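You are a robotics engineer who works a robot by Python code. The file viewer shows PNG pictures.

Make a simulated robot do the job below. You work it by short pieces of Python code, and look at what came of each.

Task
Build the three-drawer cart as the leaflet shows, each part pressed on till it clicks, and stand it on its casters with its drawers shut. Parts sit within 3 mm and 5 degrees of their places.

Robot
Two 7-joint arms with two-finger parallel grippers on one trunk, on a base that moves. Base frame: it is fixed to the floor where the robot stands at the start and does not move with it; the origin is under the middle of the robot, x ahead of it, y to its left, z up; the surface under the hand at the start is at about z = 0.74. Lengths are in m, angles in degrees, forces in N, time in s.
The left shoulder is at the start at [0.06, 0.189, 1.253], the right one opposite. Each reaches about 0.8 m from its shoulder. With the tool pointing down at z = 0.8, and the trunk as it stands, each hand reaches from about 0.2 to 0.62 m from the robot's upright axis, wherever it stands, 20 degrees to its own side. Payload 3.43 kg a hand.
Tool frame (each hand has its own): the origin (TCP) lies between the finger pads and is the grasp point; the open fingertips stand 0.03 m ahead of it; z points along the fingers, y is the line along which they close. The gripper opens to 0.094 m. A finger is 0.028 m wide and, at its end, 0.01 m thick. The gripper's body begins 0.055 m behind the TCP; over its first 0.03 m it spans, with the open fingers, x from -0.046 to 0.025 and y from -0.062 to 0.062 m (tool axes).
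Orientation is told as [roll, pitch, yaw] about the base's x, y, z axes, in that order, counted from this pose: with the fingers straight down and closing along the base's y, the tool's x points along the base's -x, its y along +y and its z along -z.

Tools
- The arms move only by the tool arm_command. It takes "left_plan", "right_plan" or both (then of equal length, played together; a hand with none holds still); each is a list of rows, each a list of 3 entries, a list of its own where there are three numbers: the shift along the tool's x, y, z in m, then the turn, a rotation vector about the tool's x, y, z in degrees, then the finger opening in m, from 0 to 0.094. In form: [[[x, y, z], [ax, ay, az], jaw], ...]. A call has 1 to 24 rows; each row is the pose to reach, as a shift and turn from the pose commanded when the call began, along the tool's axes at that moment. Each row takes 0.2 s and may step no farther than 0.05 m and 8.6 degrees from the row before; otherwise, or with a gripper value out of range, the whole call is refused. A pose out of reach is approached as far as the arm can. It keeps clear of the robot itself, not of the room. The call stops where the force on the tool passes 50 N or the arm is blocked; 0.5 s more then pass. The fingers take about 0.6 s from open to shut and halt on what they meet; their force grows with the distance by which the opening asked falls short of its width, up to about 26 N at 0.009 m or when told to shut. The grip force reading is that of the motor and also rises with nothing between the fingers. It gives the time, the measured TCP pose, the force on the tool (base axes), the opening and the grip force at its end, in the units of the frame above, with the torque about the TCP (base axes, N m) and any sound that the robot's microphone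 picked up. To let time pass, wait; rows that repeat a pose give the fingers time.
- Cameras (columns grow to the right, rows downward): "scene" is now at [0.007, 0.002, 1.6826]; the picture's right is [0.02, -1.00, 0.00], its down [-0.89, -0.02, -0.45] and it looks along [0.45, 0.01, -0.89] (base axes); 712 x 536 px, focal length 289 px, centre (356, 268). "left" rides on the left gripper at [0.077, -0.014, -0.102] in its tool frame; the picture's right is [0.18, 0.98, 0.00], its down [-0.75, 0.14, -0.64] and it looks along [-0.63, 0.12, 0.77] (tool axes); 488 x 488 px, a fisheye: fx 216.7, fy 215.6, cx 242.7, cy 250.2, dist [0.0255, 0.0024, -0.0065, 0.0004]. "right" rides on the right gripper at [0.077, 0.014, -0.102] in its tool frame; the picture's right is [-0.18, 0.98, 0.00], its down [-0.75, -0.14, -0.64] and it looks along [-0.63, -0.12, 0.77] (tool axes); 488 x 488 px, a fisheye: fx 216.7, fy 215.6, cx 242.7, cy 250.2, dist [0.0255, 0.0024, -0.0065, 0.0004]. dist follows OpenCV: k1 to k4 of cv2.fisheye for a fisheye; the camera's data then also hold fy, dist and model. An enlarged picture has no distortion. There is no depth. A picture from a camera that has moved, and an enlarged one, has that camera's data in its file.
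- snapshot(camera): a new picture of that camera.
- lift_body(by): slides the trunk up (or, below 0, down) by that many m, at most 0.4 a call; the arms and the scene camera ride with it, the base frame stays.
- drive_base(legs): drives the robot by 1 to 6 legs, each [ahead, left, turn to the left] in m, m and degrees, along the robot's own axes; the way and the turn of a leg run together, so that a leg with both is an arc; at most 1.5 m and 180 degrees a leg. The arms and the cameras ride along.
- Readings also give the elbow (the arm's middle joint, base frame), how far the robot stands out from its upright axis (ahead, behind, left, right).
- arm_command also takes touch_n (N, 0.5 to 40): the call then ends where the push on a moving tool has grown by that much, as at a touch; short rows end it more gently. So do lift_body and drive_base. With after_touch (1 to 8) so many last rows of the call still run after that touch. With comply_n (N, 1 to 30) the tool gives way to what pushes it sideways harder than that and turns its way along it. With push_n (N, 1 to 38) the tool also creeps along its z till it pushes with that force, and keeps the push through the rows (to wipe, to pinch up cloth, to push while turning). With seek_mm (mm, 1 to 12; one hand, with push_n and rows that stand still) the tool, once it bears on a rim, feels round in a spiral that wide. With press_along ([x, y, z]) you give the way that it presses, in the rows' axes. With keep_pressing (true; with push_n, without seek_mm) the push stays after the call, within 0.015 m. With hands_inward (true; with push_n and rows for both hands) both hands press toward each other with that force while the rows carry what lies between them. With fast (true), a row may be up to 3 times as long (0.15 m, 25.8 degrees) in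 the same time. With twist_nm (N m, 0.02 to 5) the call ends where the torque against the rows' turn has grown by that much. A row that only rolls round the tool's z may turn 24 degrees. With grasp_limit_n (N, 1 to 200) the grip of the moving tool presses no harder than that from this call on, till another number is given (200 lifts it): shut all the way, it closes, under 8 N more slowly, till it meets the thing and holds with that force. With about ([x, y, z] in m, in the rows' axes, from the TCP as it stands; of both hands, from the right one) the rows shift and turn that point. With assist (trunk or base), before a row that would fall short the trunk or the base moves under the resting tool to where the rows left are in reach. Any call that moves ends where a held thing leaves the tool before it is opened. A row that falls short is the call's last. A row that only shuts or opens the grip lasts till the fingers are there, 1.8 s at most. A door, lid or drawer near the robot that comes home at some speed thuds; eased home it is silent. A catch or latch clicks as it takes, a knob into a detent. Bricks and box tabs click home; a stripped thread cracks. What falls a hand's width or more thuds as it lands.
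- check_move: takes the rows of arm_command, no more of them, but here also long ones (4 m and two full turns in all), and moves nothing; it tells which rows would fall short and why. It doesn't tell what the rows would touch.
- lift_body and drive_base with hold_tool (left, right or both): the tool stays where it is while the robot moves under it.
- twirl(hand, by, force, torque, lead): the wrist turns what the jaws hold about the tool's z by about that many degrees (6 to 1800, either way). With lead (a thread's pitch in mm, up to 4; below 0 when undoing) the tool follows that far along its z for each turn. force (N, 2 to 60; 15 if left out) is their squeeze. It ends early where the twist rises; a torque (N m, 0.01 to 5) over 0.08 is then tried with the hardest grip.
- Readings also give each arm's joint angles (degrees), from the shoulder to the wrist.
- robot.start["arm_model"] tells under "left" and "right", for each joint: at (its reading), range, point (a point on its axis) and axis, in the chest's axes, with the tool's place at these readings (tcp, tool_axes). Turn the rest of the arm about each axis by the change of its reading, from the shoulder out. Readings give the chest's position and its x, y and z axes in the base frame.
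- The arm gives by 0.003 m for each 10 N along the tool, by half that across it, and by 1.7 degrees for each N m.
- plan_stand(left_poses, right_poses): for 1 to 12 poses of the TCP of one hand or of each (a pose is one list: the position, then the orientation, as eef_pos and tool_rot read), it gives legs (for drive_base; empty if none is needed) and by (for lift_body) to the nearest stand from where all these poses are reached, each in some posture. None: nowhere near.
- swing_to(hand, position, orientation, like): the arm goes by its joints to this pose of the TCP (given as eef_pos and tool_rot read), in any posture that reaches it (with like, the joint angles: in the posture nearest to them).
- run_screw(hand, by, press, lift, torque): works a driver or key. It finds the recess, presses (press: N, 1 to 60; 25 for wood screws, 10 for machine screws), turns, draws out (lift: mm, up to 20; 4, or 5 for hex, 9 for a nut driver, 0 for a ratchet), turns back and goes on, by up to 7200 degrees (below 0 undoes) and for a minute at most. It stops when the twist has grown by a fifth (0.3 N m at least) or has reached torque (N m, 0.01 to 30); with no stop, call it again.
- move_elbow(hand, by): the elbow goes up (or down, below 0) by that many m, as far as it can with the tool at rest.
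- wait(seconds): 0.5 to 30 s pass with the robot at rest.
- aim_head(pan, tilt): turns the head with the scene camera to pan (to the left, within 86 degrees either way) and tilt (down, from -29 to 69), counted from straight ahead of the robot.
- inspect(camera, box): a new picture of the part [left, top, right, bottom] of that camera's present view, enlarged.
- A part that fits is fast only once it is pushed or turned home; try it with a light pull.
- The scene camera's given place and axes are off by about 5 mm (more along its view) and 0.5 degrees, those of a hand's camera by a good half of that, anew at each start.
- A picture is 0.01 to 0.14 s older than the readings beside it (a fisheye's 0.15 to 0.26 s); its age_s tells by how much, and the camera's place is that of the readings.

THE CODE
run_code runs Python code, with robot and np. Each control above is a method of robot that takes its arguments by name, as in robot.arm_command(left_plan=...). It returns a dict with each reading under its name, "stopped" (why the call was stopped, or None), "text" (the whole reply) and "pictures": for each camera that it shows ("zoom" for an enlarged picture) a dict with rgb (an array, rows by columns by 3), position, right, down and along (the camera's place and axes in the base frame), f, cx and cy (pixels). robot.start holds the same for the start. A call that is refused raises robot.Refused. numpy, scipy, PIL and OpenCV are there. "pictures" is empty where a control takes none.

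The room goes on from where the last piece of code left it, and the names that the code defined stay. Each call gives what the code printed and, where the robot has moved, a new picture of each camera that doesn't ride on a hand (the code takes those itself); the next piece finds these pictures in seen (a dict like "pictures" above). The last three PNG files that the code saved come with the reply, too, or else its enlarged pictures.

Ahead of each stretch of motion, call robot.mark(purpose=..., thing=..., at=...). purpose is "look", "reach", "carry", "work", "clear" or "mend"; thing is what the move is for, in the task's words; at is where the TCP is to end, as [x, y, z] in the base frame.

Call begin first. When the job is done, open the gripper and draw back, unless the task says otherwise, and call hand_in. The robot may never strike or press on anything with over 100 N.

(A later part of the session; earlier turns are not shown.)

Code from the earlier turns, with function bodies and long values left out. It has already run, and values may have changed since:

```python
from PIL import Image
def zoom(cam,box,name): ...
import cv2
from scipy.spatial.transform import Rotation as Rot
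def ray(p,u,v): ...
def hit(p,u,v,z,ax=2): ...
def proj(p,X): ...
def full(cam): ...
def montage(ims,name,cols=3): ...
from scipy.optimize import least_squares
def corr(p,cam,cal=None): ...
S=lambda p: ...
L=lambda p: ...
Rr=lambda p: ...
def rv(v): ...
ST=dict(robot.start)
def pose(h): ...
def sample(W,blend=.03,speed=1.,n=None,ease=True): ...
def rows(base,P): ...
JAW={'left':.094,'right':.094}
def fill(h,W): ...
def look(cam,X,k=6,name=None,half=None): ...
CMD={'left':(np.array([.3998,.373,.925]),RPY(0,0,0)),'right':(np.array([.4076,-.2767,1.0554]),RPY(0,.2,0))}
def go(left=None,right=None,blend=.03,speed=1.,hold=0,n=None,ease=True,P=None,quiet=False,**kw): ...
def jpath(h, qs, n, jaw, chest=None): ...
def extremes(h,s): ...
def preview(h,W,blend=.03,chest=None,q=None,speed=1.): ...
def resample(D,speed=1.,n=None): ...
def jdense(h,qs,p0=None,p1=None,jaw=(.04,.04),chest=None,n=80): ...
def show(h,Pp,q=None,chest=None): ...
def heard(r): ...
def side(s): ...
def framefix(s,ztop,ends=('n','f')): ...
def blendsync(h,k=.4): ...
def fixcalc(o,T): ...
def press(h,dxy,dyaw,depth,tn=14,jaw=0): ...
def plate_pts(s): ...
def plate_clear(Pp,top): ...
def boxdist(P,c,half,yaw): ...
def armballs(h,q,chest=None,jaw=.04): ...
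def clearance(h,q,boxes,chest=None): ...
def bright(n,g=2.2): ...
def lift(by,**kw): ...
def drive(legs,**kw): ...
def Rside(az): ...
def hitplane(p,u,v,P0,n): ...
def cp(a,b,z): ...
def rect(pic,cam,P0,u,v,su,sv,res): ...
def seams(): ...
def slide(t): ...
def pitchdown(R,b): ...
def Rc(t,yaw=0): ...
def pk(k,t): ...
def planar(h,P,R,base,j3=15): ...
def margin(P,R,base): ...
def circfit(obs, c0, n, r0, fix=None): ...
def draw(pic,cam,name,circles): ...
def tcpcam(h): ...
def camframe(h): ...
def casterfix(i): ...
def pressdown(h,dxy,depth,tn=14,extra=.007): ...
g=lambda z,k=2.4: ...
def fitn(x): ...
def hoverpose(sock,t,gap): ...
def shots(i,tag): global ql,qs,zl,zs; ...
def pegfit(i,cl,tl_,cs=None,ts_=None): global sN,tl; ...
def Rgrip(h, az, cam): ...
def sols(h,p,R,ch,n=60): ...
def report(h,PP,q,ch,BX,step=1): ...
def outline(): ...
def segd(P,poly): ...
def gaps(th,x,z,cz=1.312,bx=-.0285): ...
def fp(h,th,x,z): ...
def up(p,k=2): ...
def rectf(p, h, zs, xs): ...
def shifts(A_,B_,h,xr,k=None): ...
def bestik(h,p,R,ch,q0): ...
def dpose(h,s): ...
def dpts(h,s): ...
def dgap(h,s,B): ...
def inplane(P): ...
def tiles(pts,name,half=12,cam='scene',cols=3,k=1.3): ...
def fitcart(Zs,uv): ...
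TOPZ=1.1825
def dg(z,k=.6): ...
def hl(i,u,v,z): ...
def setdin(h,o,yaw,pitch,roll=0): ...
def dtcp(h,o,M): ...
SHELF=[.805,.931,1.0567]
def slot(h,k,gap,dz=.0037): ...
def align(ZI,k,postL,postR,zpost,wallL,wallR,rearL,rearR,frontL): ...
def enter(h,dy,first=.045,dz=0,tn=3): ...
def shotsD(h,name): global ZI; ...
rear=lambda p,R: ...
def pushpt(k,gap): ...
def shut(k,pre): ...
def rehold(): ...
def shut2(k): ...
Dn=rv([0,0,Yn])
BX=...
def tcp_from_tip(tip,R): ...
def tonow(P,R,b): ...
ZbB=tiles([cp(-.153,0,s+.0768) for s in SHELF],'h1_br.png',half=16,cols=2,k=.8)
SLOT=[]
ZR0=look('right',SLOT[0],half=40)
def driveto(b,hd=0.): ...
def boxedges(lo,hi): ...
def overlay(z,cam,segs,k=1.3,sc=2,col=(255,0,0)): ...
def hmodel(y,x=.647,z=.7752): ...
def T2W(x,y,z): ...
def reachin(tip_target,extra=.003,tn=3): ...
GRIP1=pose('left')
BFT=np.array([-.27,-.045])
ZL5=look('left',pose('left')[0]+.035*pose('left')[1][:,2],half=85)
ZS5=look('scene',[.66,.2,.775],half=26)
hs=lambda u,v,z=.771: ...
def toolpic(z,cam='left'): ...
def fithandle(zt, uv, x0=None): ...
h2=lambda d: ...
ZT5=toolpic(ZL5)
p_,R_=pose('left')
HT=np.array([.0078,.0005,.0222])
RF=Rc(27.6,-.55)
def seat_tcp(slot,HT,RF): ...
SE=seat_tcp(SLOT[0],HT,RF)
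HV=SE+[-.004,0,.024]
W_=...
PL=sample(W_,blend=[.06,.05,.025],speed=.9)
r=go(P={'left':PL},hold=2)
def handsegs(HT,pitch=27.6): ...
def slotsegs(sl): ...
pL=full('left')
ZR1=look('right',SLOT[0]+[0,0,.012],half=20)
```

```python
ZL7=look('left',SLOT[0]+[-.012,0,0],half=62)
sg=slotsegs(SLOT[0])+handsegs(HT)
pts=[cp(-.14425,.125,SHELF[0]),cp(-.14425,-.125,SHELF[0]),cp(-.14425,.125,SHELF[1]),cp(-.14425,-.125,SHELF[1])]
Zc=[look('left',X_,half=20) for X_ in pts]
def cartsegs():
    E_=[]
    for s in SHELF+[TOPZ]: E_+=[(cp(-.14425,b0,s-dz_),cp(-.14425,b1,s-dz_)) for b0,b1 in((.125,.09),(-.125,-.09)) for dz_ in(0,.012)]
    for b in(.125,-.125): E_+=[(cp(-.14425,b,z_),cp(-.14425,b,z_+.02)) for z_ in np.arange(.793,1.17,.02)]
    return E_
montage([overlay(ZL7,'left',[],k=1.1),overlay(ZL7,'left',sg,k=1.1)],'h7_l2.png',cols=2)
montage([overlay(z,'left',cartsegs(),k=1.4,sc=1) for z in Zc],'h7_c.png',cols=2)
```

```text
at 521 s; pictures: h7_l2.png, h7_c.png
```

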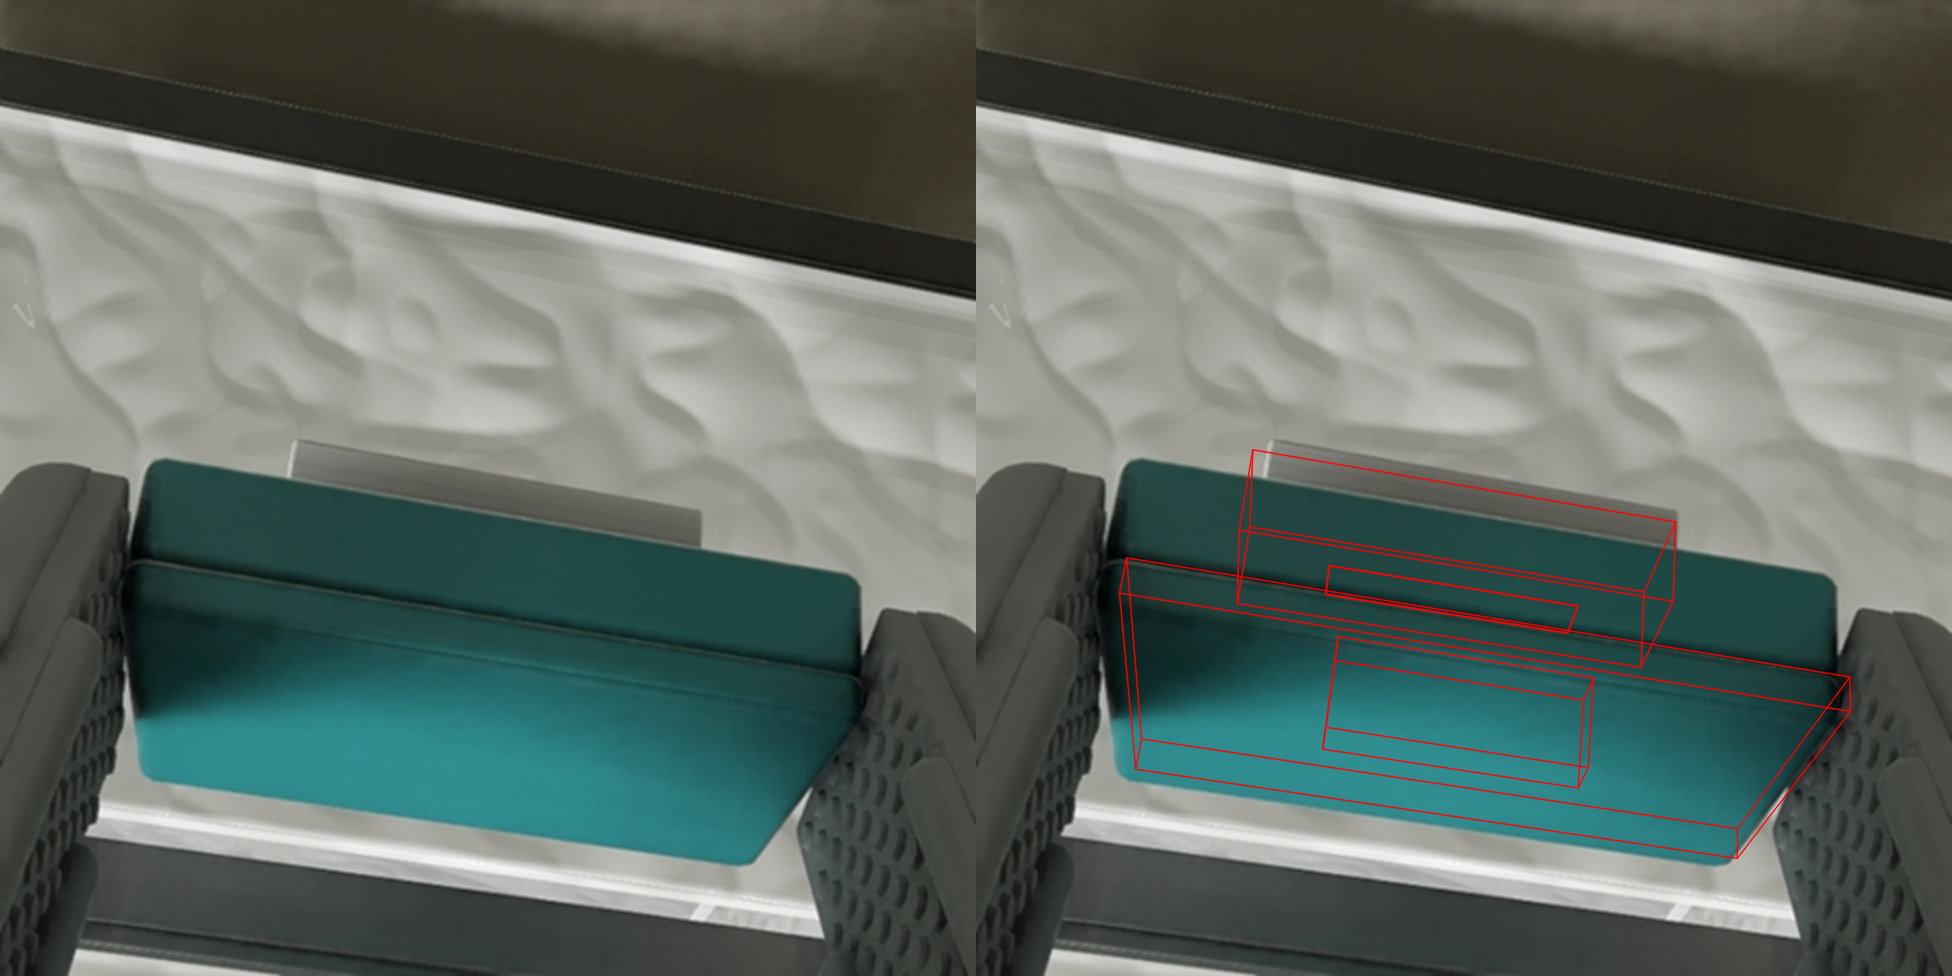

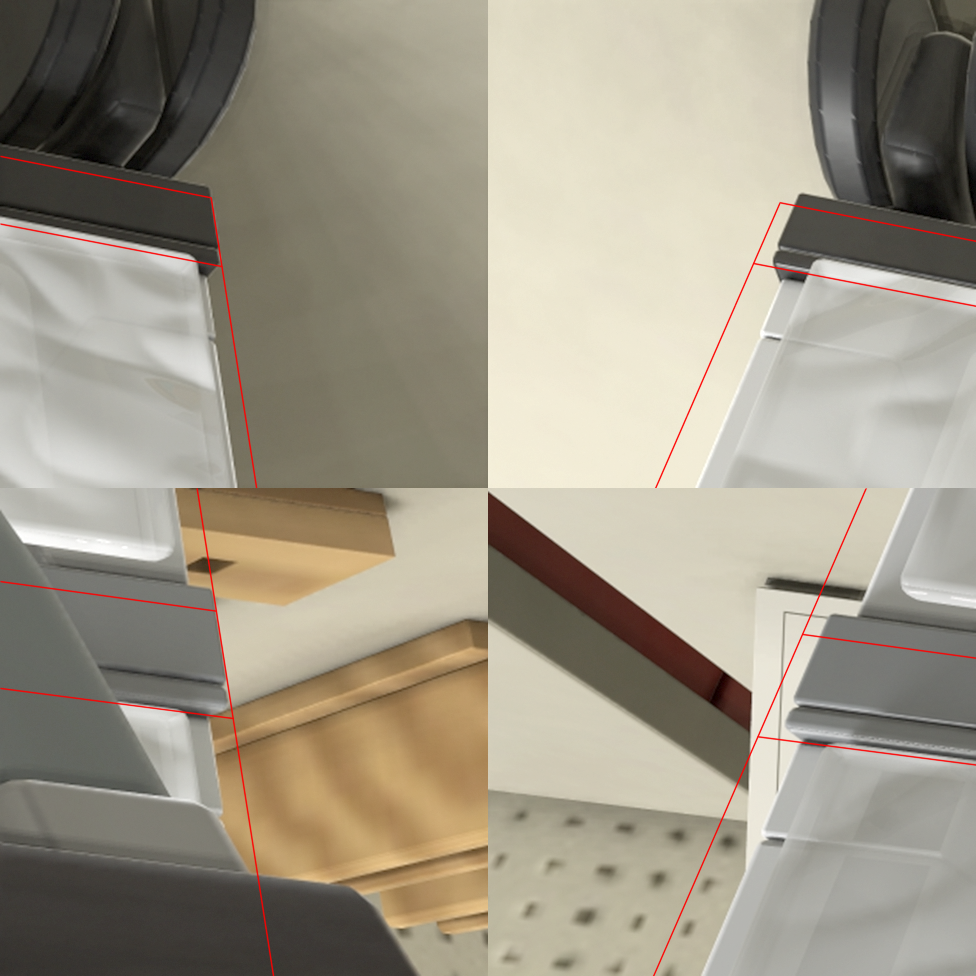

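```python
def fitfront(Zc,uv,zs_,hw=None):
    def f(x):
        D_=rv([0,0,x[3]]);w=hw or x[4]
        return np.concatenate([proj(L(z),x[:3]+D_@[0,b*w,dz_])-u for z,u,b,dz_ in zip(Zc,uv,(1,-1,1,-1),zs_) if u is not None]+[[(x[4]-.125)*1]])
    s=least_squares(f,[.272,-.155,0,-.5,.125],x_scale=[1e-3]*3+[.1,1e-3]);print('front',np.round(s.x,4),'res',np.round(s.fun,1));return s.x
uv=[(208,187),(802-488,193),(211,590-488),(830-488,615-488)];zz=[.793,.793,.919,.919]
fA=fitfront(Zc,uv,zz);fB=fitfront(Zc,uv,zz,.125);fC=fitfront(Zc,uv,zz,.1245)
print('scene front',cp(-.14425,0,0))
def fithandleW(z,uv,pitch=0,yaw=-.6):
    pts={'lbl':[0,.03565,-.0165],'lbr':[0,-.03565,-.0165],'ftl':[.0345,.03565,0],'ftr':[.0345,-.03565,0],'sl':[0,.03565,-.004],'sr':[0,-.03565,-.004]}
    def f(x):
        R_=rv([0,0,x[3]])@rv([0,x[4],0]);return np.concatenate([proj(L(z),x[:3]+R_@pts[k_])-u for k_,u in uv.items()]+[[(x[4]-pitch)*3]])
    s=least_squares(f,[.23,-.154,.91,yaw,pitch],x_scale=[1e-3]*3+[.1,.1]);print('handle',np.round(s.x,4),'res',np.round(s.fun,1));return s.x
xh=fithandleW(ZL7,h2(dict(sl=(863,677),sr=(126,558),lbl=(861,577),lbr=(149,456),ftl=(752,868),ftr=(143,776))))
print('by reading',pose('left')[0]+pose('left')[1]@HT,'tcpcam',tcpcam('left'))
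for xb in(.254,.255,.256):
    a=hit(L(ZL7),701/2-.25,510/2-.25,xb,0);b=hit(L(ZL7),297/2-.25,439/2-.25,xb,0);print(xb,np.round(a,4),np.round(b,4),'w %.4f'%(a[1]-b[1]),'mid %.4f'%((a[1]+b[1])/2))
for z_,uv_,s in zip(ZbB,([(221,232),(478,242),(220,294),(480,303),(216,331),(471,341)],[(918-712,219),(1210-712,229),(918-712,287),(1213-712,296),(913-712,336),(1200-712,346)],[(184,752-536),(521,766-536),(185,825-536),(526,836-536),(176,891-536),(509,903-536)]),SHELF):
    T_=[hit(S(z_),*u,s+.0768) for u in uv_[:4]];B_=[hit(S(z_),*u,T_[k_+2][0],0) for k_,u in enumerate(uv_[4:])];print(np.round(T_,4).tolist(),np.round(B_,4).tolist())
```

```text
front [ 0.2723 -0.1543 -0.0026 -0.6962  0.1242] res [-0.2 -0.1 -1.8 -0.6  0.2  0.3  1.4  0.3 -0. ]
front [ 0.2732 -0.1542 -0.0033 -0.6947  0.125 ] res [ 1.   2.6 -3.5  1.6  0.8 -1.6  1.1 -1.8  0. ]
front [ 0.2726 -0.1542 -0.0029 -0.6956  0.125 ] res [ 0.3  0.9 -2.4  0.3  0.4 -0.4  1.3 -0.5  0. ]
scene front [ 0.272  -0.1554  0.    ]
handle [ 0.225  -0.154   0.9136 -0.6087 -0.3724] res [ 0.3  1.2  0.5  1.6  0.  -1.1  0.3 -0.8 -0.2 -1.6 -1.2  0.4 -1.1]
by reading [ 0.2268 -0.1523  0.9117] tcpcam [ 0.2223 -0.155   0.9355]
0.254 [ 0.254  -0.1277  0.8684] [ 0.254  -0.1785  0.8677] w 0.0508 mid -0.1531
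0.255 [ 0.255  -0.1274  0.8676] [ 0.255  -0.1786  0.8669] w 0.0512 mid -0.1530
0.256 [ 0.256  -0.1271  0.8667] [ 0.256  -0.1786  0.866 ] w 0.0515 mid -0.1529
[[0.2701, -0.1284, 0.8818], [0.2694, -0.1801, 0.8818], [0.2549, -0.128, 0.8818], [0.2546, -0.1799, 0.8818]] [[0.2549, -0.1284, 0.8689], [0.2546, -0.1801, 0.8685]]
[[0.2716, -0.1302, 1.0078], [0.2712, -0.1819, 1.0078], [0.2562, -0.1299, 1.0078], [0.2561, -0.1817, 1.0078]] [[0.2562, -0.1305, 0.9947], [0.2561, -0.1817, 0.9943]]
[[0.2731, -0.1296, 1.1335], [0.2721, -0.181, 1.1335], [0.2578, -0.1292, 1.1335], [0.2574, -0.1808, 1.1335]] [[0.2578, -0.1296, 1.1203], [0.2574, -0.1809, 1.1201]]
at 521 s; pictures: none, as the robot has not moved
```

```python
BRrel=np.array([.256+.007,-.1529,.8792])-fA[:3]   # slot centre from the fitted cart front
Hrel=L(ZL7);Rcam=np.array([Hrel['right'],Hrel['down'],Hrel['along']]).T
cam7=camframe('left');PEGC=cam7[1].T@(np.array([.2533,-.1543,.909])-cam7[0])   # peg root in the camera frame
pc,Rc_=CMD['left']
d=np.array([.0095,.0013,-.012])
r=go(P={'left':[(pc+d*[.6,.6,.25],Rc_,JAW['left']),(pc+d*[1,1,.7],Rc_,JAW['left']),(pc+d,Rc_,JAW['left'])]},hold=2)
full('left');Zc=[look('left',X_,half=20) for X_ in pts]
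montage([overlay(z,'left',[],k=1.4,sc=1) for z in Zc],'h8_c.png',cols=2)
ZL8=look('left',SLOT[0]+[-.012,0,0],half=62);Image.fromarray(overlay(ZL8,'left',[],k=1.1)).save('h8_l.png')
```

```text
t 522.4 stopped: None
  left [0.2311, -0.1526, 0.9232] [0.3, -27.7, -0.8] F [-0.4, 0.5, -0.8] T [0.03, 0.01, -0.01] w 0.0713 g 26.3 q [-41.2, 40.9, 46.2, 58.9, -56.5, 21.6, 91.8]
  | left_mean force: [0.04, -0.23, -0.88]
  | right_mean force: [0.07, 0.1, 0.39]
  | left joints allow a turn about the tool's z of: [280.0, -100.0]
  read-cmd left [-4.3  0.6  1.9  0.3 -0.1 -0.1]
at 522 s; pictures: scene, h8_c.png, h8_l.png
```

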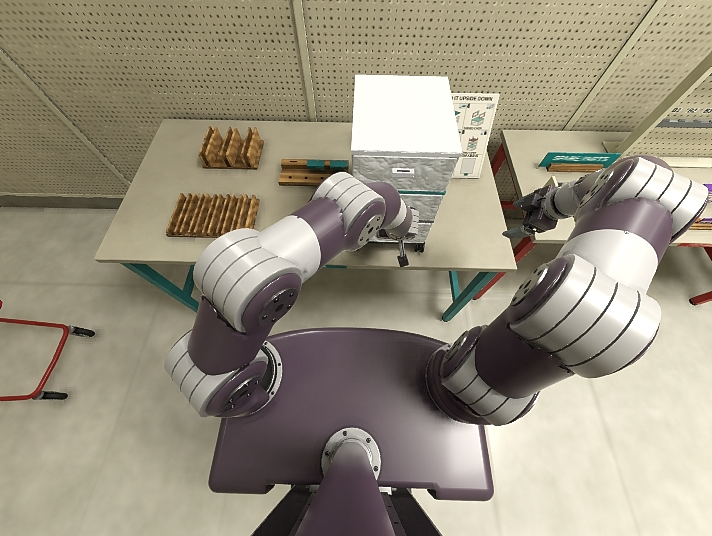

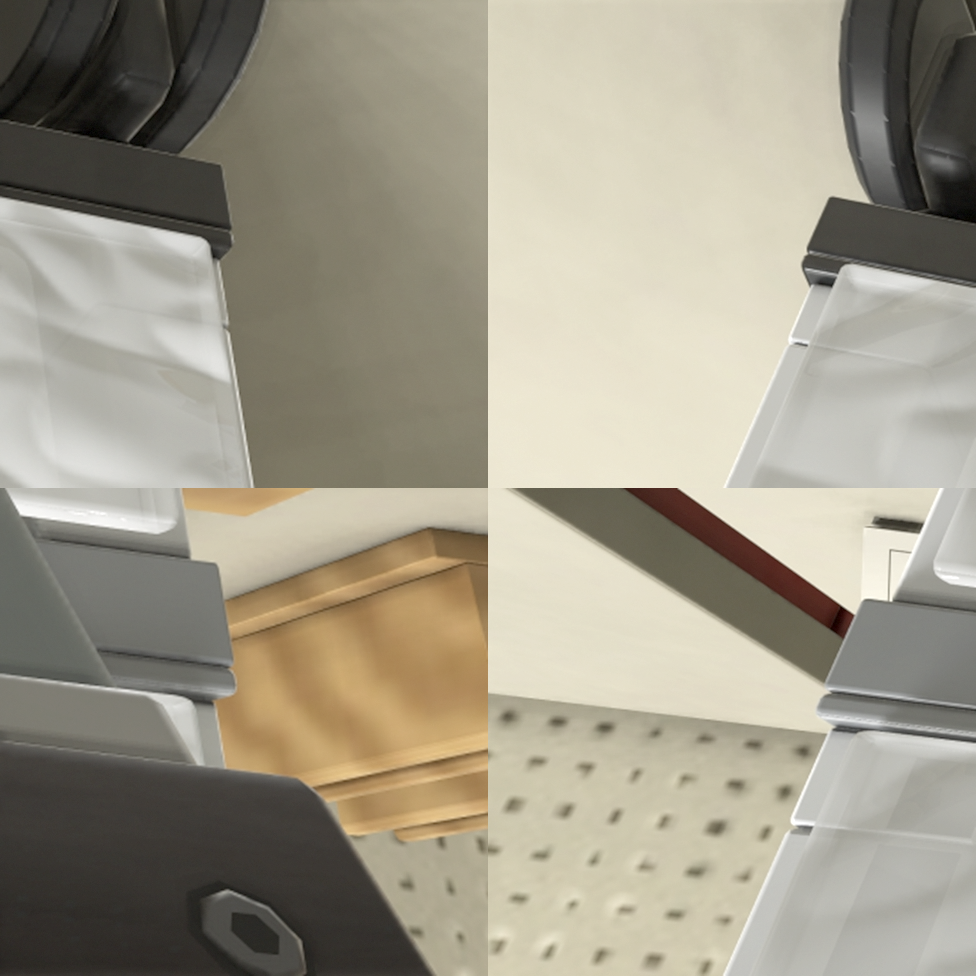

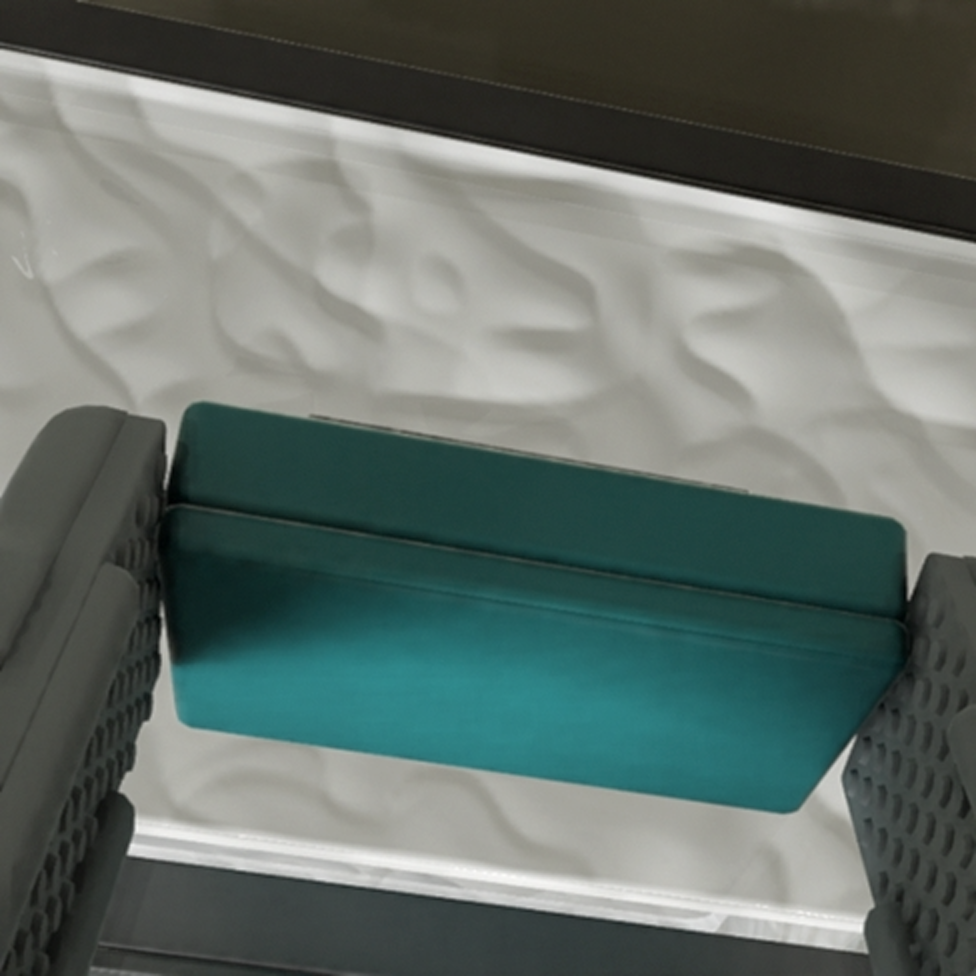

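```python
f8=fitfront(Zc,[(221,166),(829-488,197),(217,563-488),(863-488,600-488)],zz,.1242)
c8=camframe('left');peg=c8[0]+c8[1]@PEGC;sl=f8[:3]+BRrel
print('peg',np.round(peg,4),'slot',np.round(sl,4),'to go',np.round(sl-peg,4))
xh8=fithandleW(ZL8,h2(dict(sl=(909,622),sr=(165,502),lbl=(905,520),lbr=(188,398),ftl=(796,816),ftr=(179,724))))
a=hit(L(ZL8),748/2-.25,491/2-.25,sl[0]-.007,0);b=hit(L(ZL8),310/2-.25,414/2-.25,sl[0]-.007,0);print(np.round(a,4),np.round(b,4),'w %.4f'%(a[1]-b[1]),'mid %.4f'%((a[1]+b[1])/2))
```

```text
front [ 0.2726 -0.1521 -0.0044 -0.5009  0.125 ] res [-1.  -2.   2.1  0.4 -0.1  2.3 -0.7 -1.1  0. ]
peg [ 0.2624 -0.1502  0.8947] slot [ 0.2633 -0.1507  0.8774] to go [ 0.0009 -0.0005 -0.0173]
handle [ 0.2342 -0.1499  0.8991 -0.5043 -0.6394] res [ 0.   1.3  0.1  1.5  0.7 -0.5 -0.1 -0.4 -0.3 -1.9 -0.5 -0.4 -1.9]
[ 0.2563 -0.1248  0.8652] [ 0.2563 -0.176   0.8644] w 0.0513 mid -0.1504
at 522 s; pictures: none, as the robot has not moved
```

```python
zseat=pose('left')[0][2]-.0173;print('seat z',zseat)
robot.mark(purpose='work',thing='first handle',at=[.232,-.153,float(zseat)])
ST['heard']=None
r=pressdown('left',(.0009,-.0004),.0173,tn=5,extra=.004)
print('heard',r.get('heard'),'above seat %.4f'%(pose('left')[0][2]-zseat))
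full('left');ZL9=look('left',pose('left')[0]+.03*pose('left')[1][:,2],half=62);Image.fromarray(overlay(ZL9,'left',[],k=1.1)).save('h9_l.png')
```

```text
seat z 0.9059
t 523.4 stopped: stopped in row 2 (left hand): the force on the tool changed by as much as was asked; the commanded pose now lies on the row's line, as far along as the tool got
  left [0.2312, -0.1523, 0.9199] [0.2, -27.8, -0.7] F [0.5, 0.7, 0.1] T [-0.02, -0.02, 0.0] w 0.0713 g 26.1 q [-41.1, 41.2, 46.4, 58.4, -56.8, 21.5, 92.1]
  | left joints allow a turn about the tool's z of: [280.0, -100.0]
  | stopped in row 2 (left hand): the force on the tool changed by as much as was asked; the commanded pose now lies on the row's line, as far along as the tool got
  read-cmd left [0. 0. 0. 0. 0. 0.]
heard None above seat 0.0140
at 523 s; pictures: scene, h9_l.png
```

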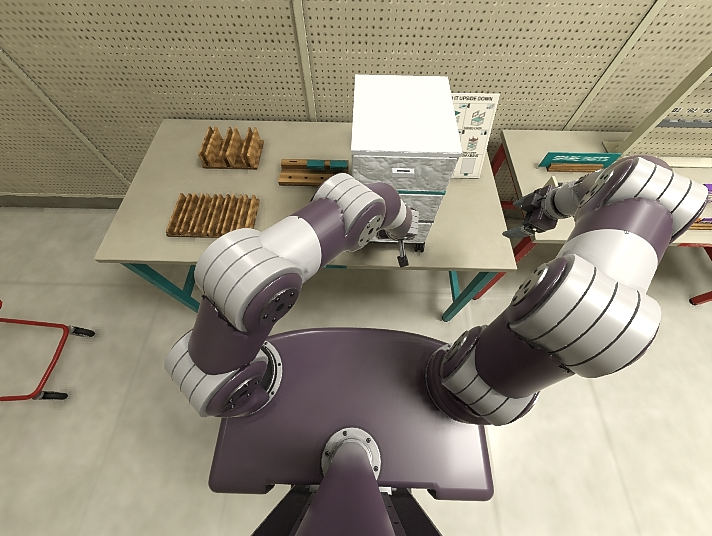

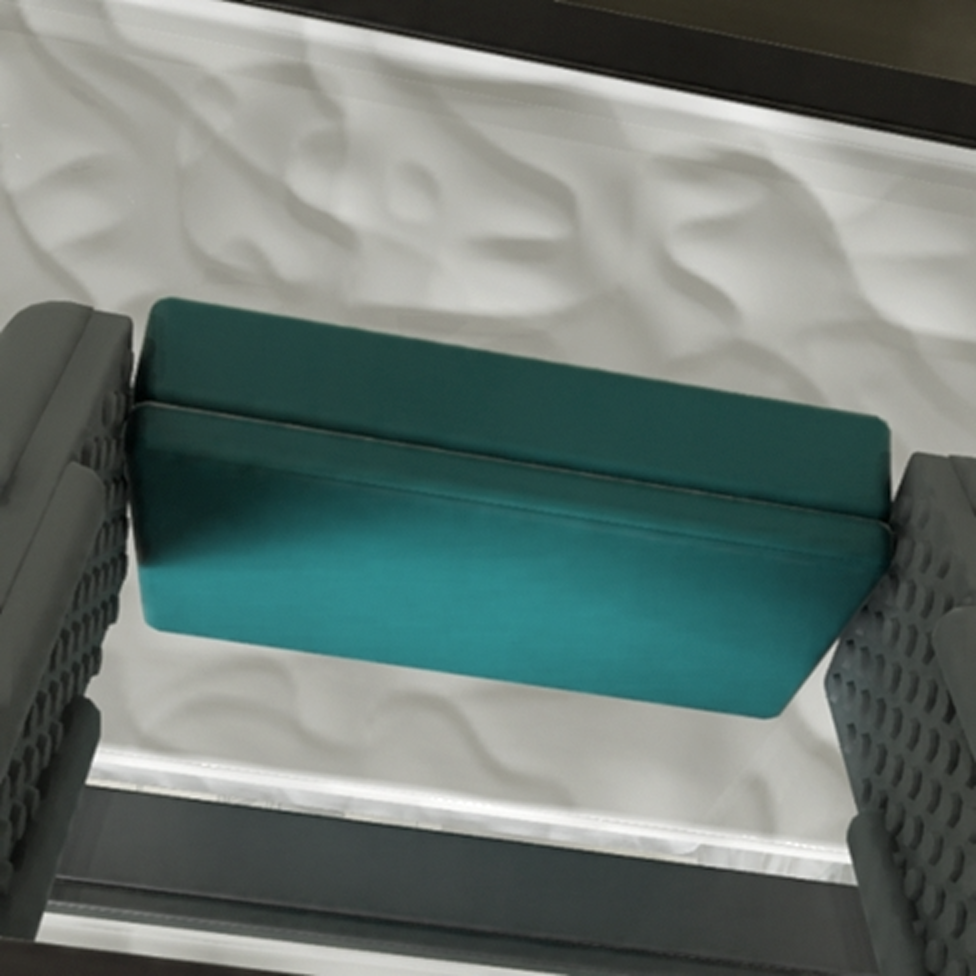

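```python
print(r['text'])
Zc=[look('left',X_,half=20) for X_ in pts]
montage([overlay(z,'left',[],k=1.4,sc=1) for z in Zc],'h9_c.png',cols=2)
full('scene');z=look('scene',SLOT[0]+[0,0,.03],half=24);Image.fromarray(overlay(z,'scene',[],k=1.2)).save('h9_s.png')
pR=full('right');Image.fromarray(cv2.resize(g(pR,1.1),None,fx=2,fy=2,interpolation=cv2.INTER_CUBIC)).save('h9_r.png')
```

```text
clock: 523.4
left_eef_pos: [0.2312, -0.1523, 0.9199]
left_tool_rot: [0.2, -27.8, -0.7]
left_force: [0.5, 0.7, 0.1]
left_ft_torque: [-0.02, -0.02, 0.0]
left_width: 0.0713
left_grasp_force: 26.1
left_joint angles: [-41.1, 41.2, 46.4, 58.4, -56.8, 21.5, 92.1]
left_elbow: [-0.0018, -0.033, 1.3081]
right_eef_pos: [0.2129, -0.4705, 1.0303]
right_tool_rot: [-17.4, -16.5, 72.6]
right_force: [-1.0, 0.3, 0.4]
right_ft_torque: [0.0, 0.01, 0.01]
right_width: 0.0802
right_grasp_force: 0.1
right_joint angles: [38.4, 16.9, 57.4, 58.5, 33.6, 40.9, -133.1]
right_elbow: [-0.0357, -0.3662, 1.3783]
left joints allow a turn about the tool's z of: [280.0, -100.0]
trunk travel left (down, up): [-0.788, 0.202]
robot x, y, heading: [-0.2558, -0.0451, -0.2]
stands out: [0.534, 0.255, 0.279, 0.535]
chest position: [-0.2582, -0.0482, 1.2148]
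chest axes: [[1.0, -0.0018, -0.0016], [0.0018, 1.0, 0.0017], [0.0016, -0.0017, 1.0]]
head pan, tilt: [1.4, 62.9]
stopped in row 2 (left hand): the force on the tool changed by as much as was asked; the commanded pose now lies on the row's line, as far along as the tool got
at 523 s; pictures: h9_c.png, h9_s.png, h9_r.png
```

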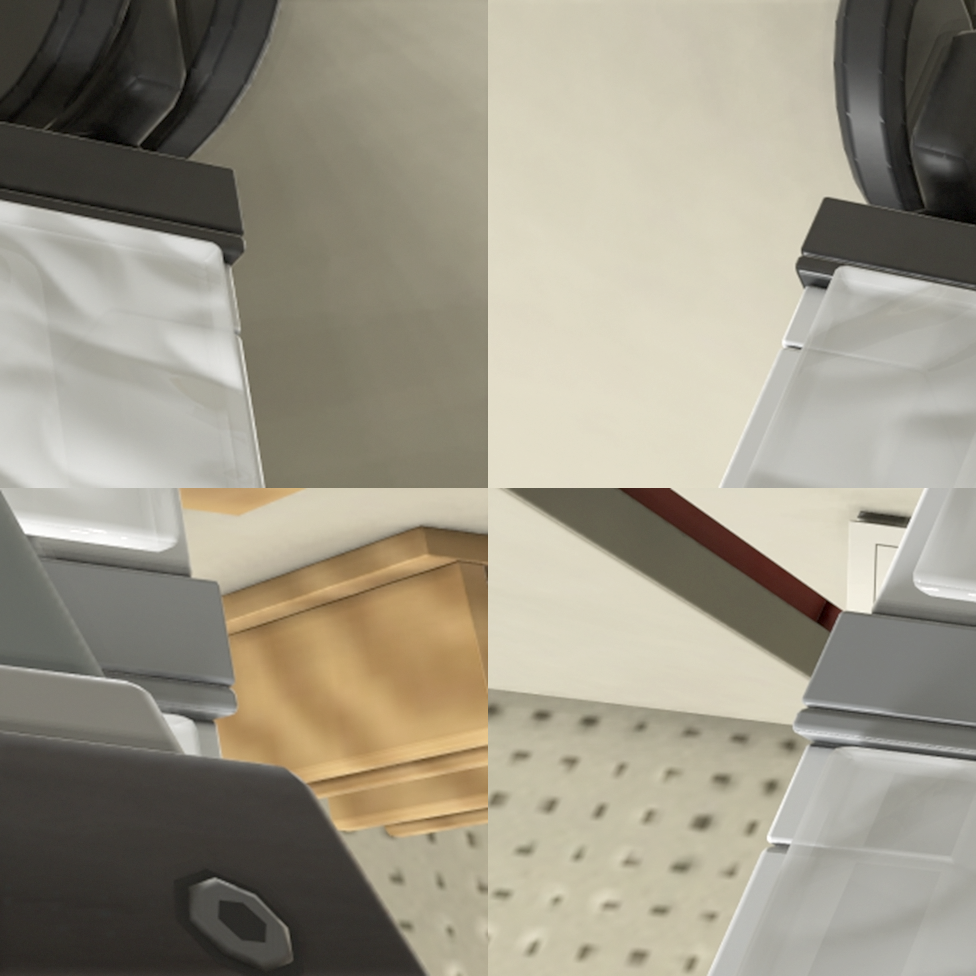

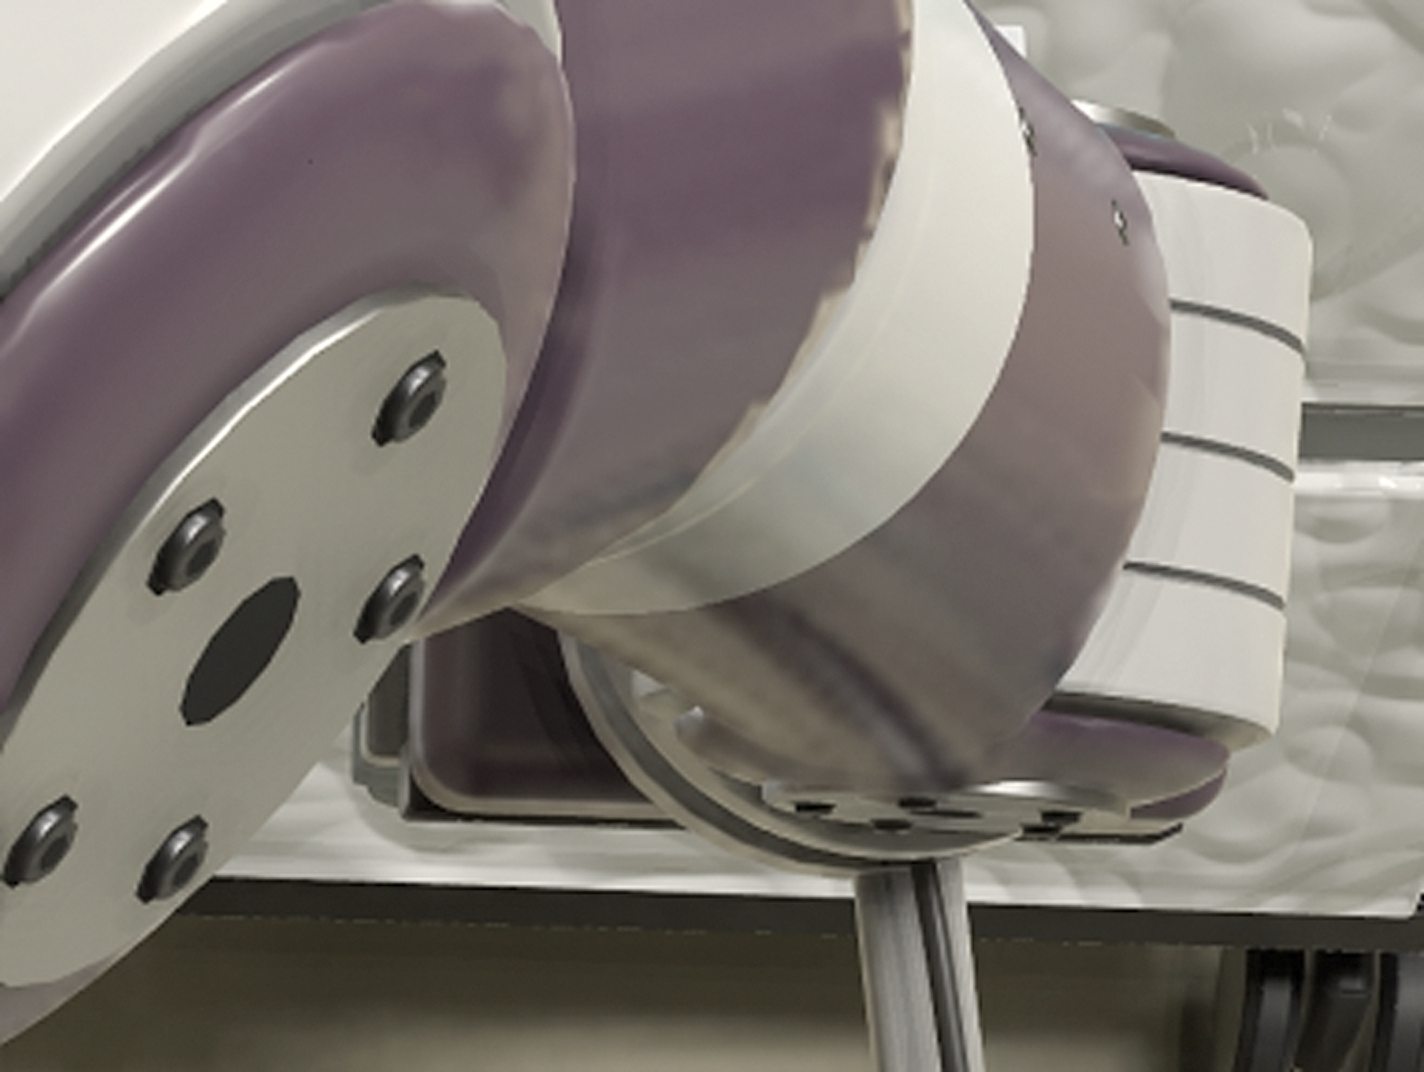

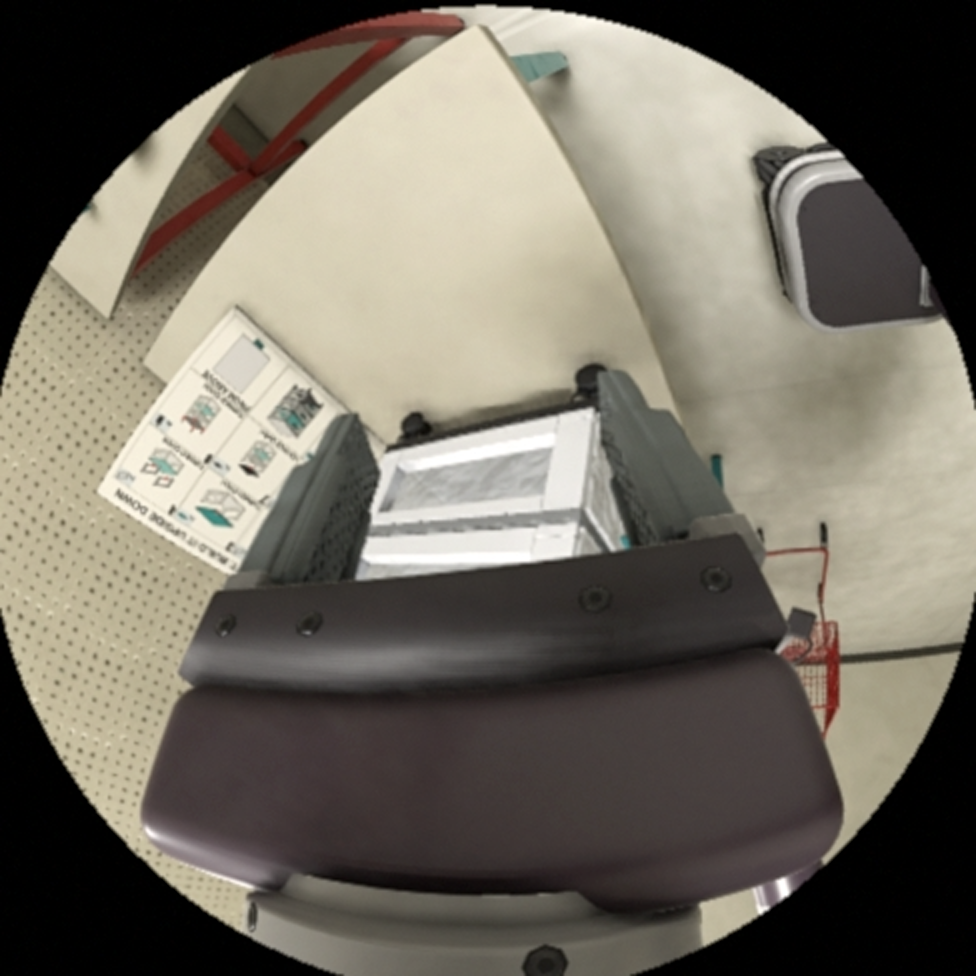

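```python
f9=fitfront(Zc,[(233,170),(827-488,197),(218,583-488),(846-488,611-488)],zz,.1242)
c9=camframe('left');peg=c9[0]+c9[1]@PEGC;sl=f9[:3]+BRrel
print('peg',np.round(peg,4),'slot',np.round(sl,4),'to go',np.round(sl-peg,4))
xh9=fithandleW(ZL9,h2(dict(sl=(894,525),sr=(131,401),lbl=(890,418),lbr=(155,294),ftl=(779,721),ftr=(148,627))))
ZR2=zoom('right',[292,250,332,290],'h9_r2.png')
Image.fromarray(overlay(ZR2,'right',handsegs(HT)+slotsegs(sl),k=1.0)).save('h9_r3.png')
```

```text
front [ 0.2717 -0.1521 -0.0024 -0.6681  0.125 ] res [-1.2  0.1  1.3  0.2  0.9 -0.2 -0.9 -0.   0. ]
peg [ 0.262  -0.1512  0.8939] slot [ 0.2624 -0.1508  0.8794] to go [ 0.0004  0.0005 -0.0145]
handle [ 0.2336 -0.1509  0.8985 -0.4484 -0.5011] res [ 0.1  0.5  0.5  1.6  0.8 -0.3  0.  -0.3 -0.5 -1.9 -1.2 -0.1 -1.5]
at 523 s; pictures: h9_r2.png, h9_r3.png
```

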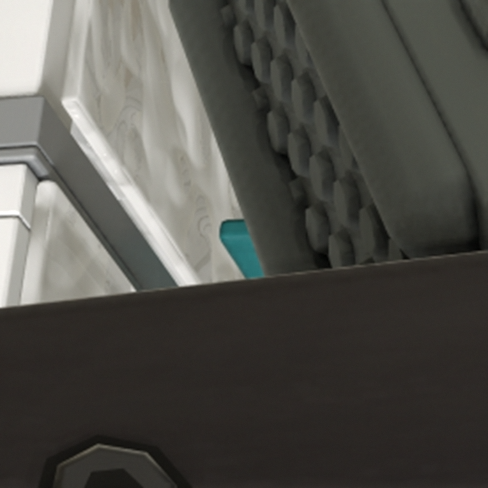

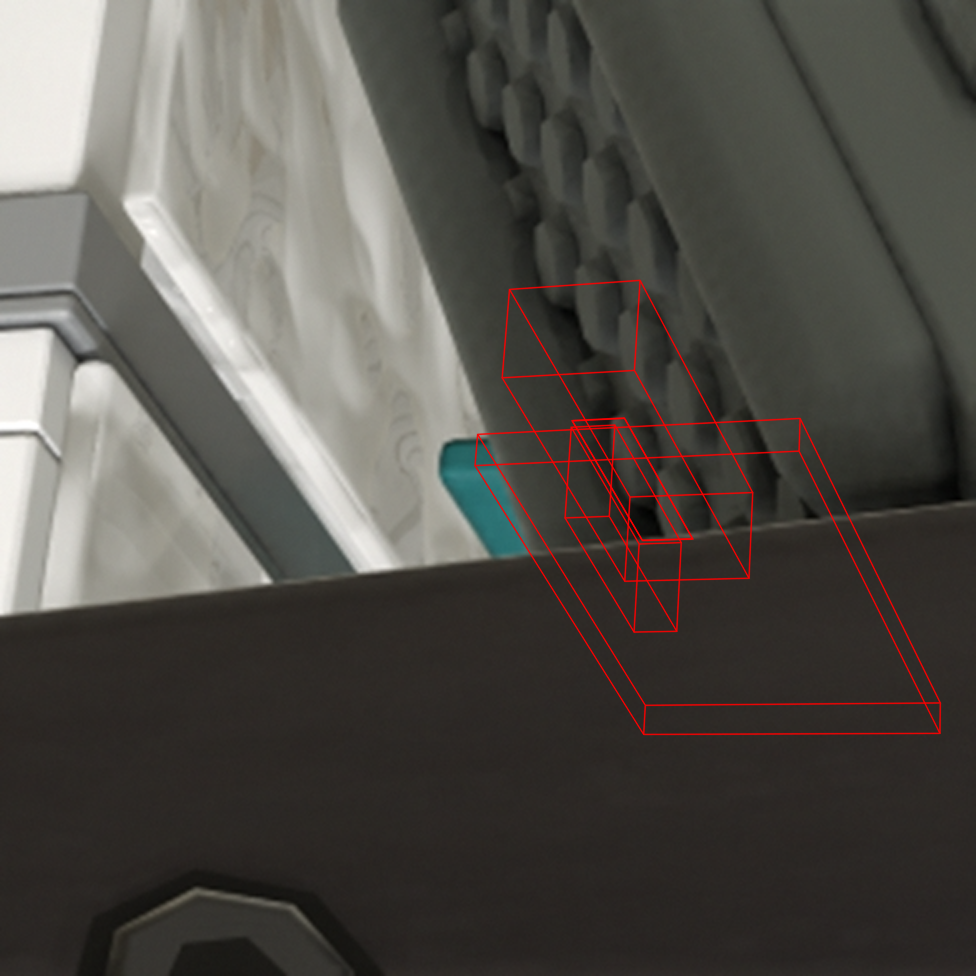

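```python
pr2=Rr(ZR2);Df=rv([0,0,f9[3]])
Xs=f9[:3]+Df@[0,-.1242,.919];print('shelf corner model',np.round(Xs,4),'seen',np.round(hit(pr2,86/2,193/2,Xs[1],1),4))
off=Xs-hit(pr2,86/2,193/2,Xs[1],1)
print('panel top corner',np.round(hit(pr2,152/2,197/2,Xs[1]+.0065,1)+off,4))
print('handle far-right top corner',np.round(hit(pr2,438/2,472/2,-.1509-.0357,1)+off,4),'bottom',np.round(hit(pr2,440/2,440/2,-.1509-.0357,1)+off,4))
print('by left cam',xh9[0]+.0345,xh9[2],'panel face',sl[0]+.0082)
# the earlier right picture of the bare bracket
Image.fromarray(overlay(ZR0,'right',slotsegs(sl),k=1.0)).save('h9_r0.png')
```

```text
shelf corner model [ 0.2702 -0.2763  0.9166] seen [ 0.2773 -0.2763  0.9139]
panel top corner [ 0.2665 -0.2698  0.9135]
handle far-right top corner [ 0.2662 -0.1866  0.8994] bottom [ 0.2663 -0.1866  0.8953]
by left cam 0.26811501811911737 0.8984694259746135 panel face 0.27058151891483373
at 523 s; pictures: h9_r0.png
```

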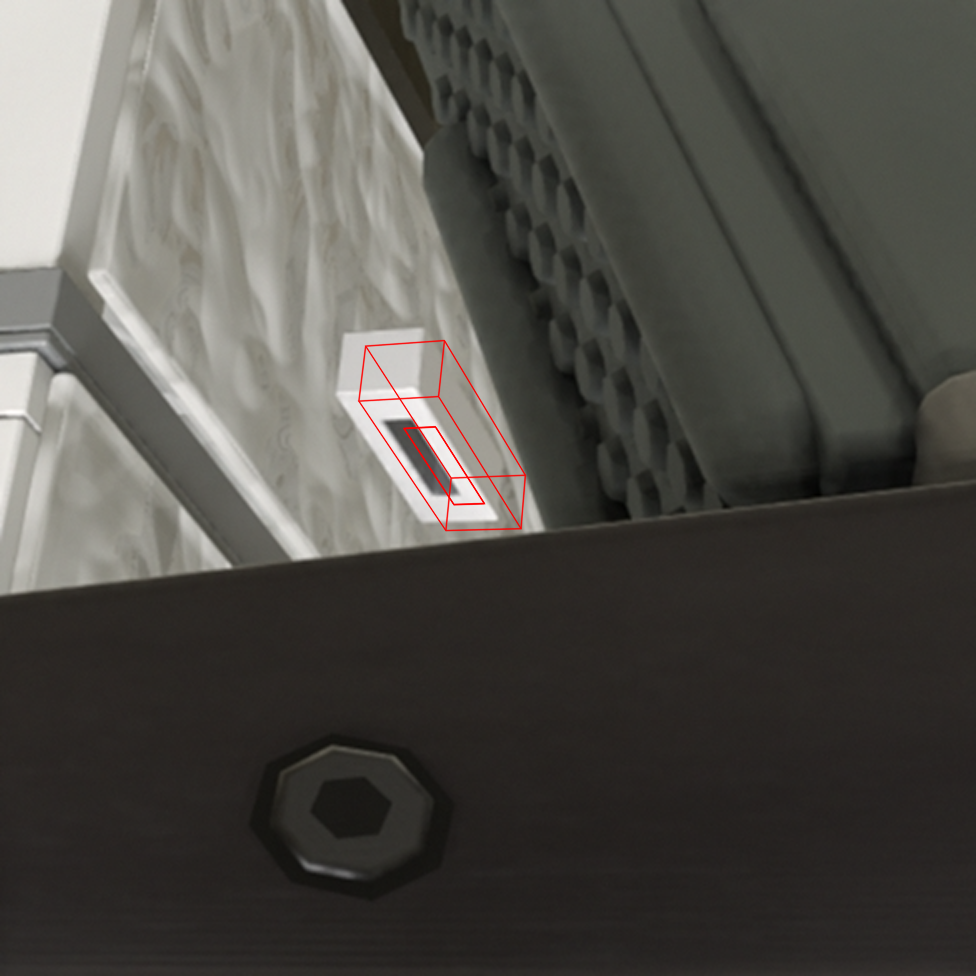

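```python
def aimfix(pic,u,v,X):
    o,d_=ray(pic,u,v);w=(X-o)/np.linalg.norm(X-o);R_=Rot.from_rotvec(np.cross(d_/np.linalg.norm(d_),w)).as_matrix();q_=dict(pic)
    for k_ in('right','down','along'): q_[k_]=R_@pic[k_]
    return q_
for nm,fx in(('shift',None),('rot',1)):
    a0=Rr(ZR0);a2=Rr(ZR2)
    if fx: a0=aimfix(a0,61/2,267/2,Xs);a2=aimfix(a2,86/2,193/2,Xs)
    o0=Xs-hit(a0,61/2,267/2,Xs[1],1);o2=Xs-hit(a2,86/2,193/2,Xs[1],1)
    print(nm,'bracket back',np.round(hit(a0,337/2,396/2,sl[1]-.0258,1)+o0,4),'front',np.round(hit(a0,417/2,390/2,sl[1]-.0258,1)+o0,4),'slot',np.round(hit(a0,383/2,421/2,sl[1]-.0155,1)+o0,4),np.round(hit(a0,413/2,419/2,sl[1]-.0155,1)+o0,4))
    print('   handle back',np.round(hit(a2,440/2,440/2,-.1509-.0357,1)+o2,4))
```

```text
shift bracket back [ 0.266  -0.1766  0.883 ] front [ 0.2507 -0.1766  0.8828] slot [ 0.2606 -0.1663  0.883 ] [ 0.2548 -0.1663  0.8829]
   handle back [ 0.2663 -0.1866  0.8953]
rot bracket back [ 0.2647 -0.1766  0.8838] front [ 0.2497 -0.1766  0.8835] slot [ 0.2593 -0.1663  0.8838] [ 0.2537 -0.1663  0.8837]
   handle back [ 0.2651 -0.1866  0.8956]
at 523 s; pictures: none, as the robot has not moved
```

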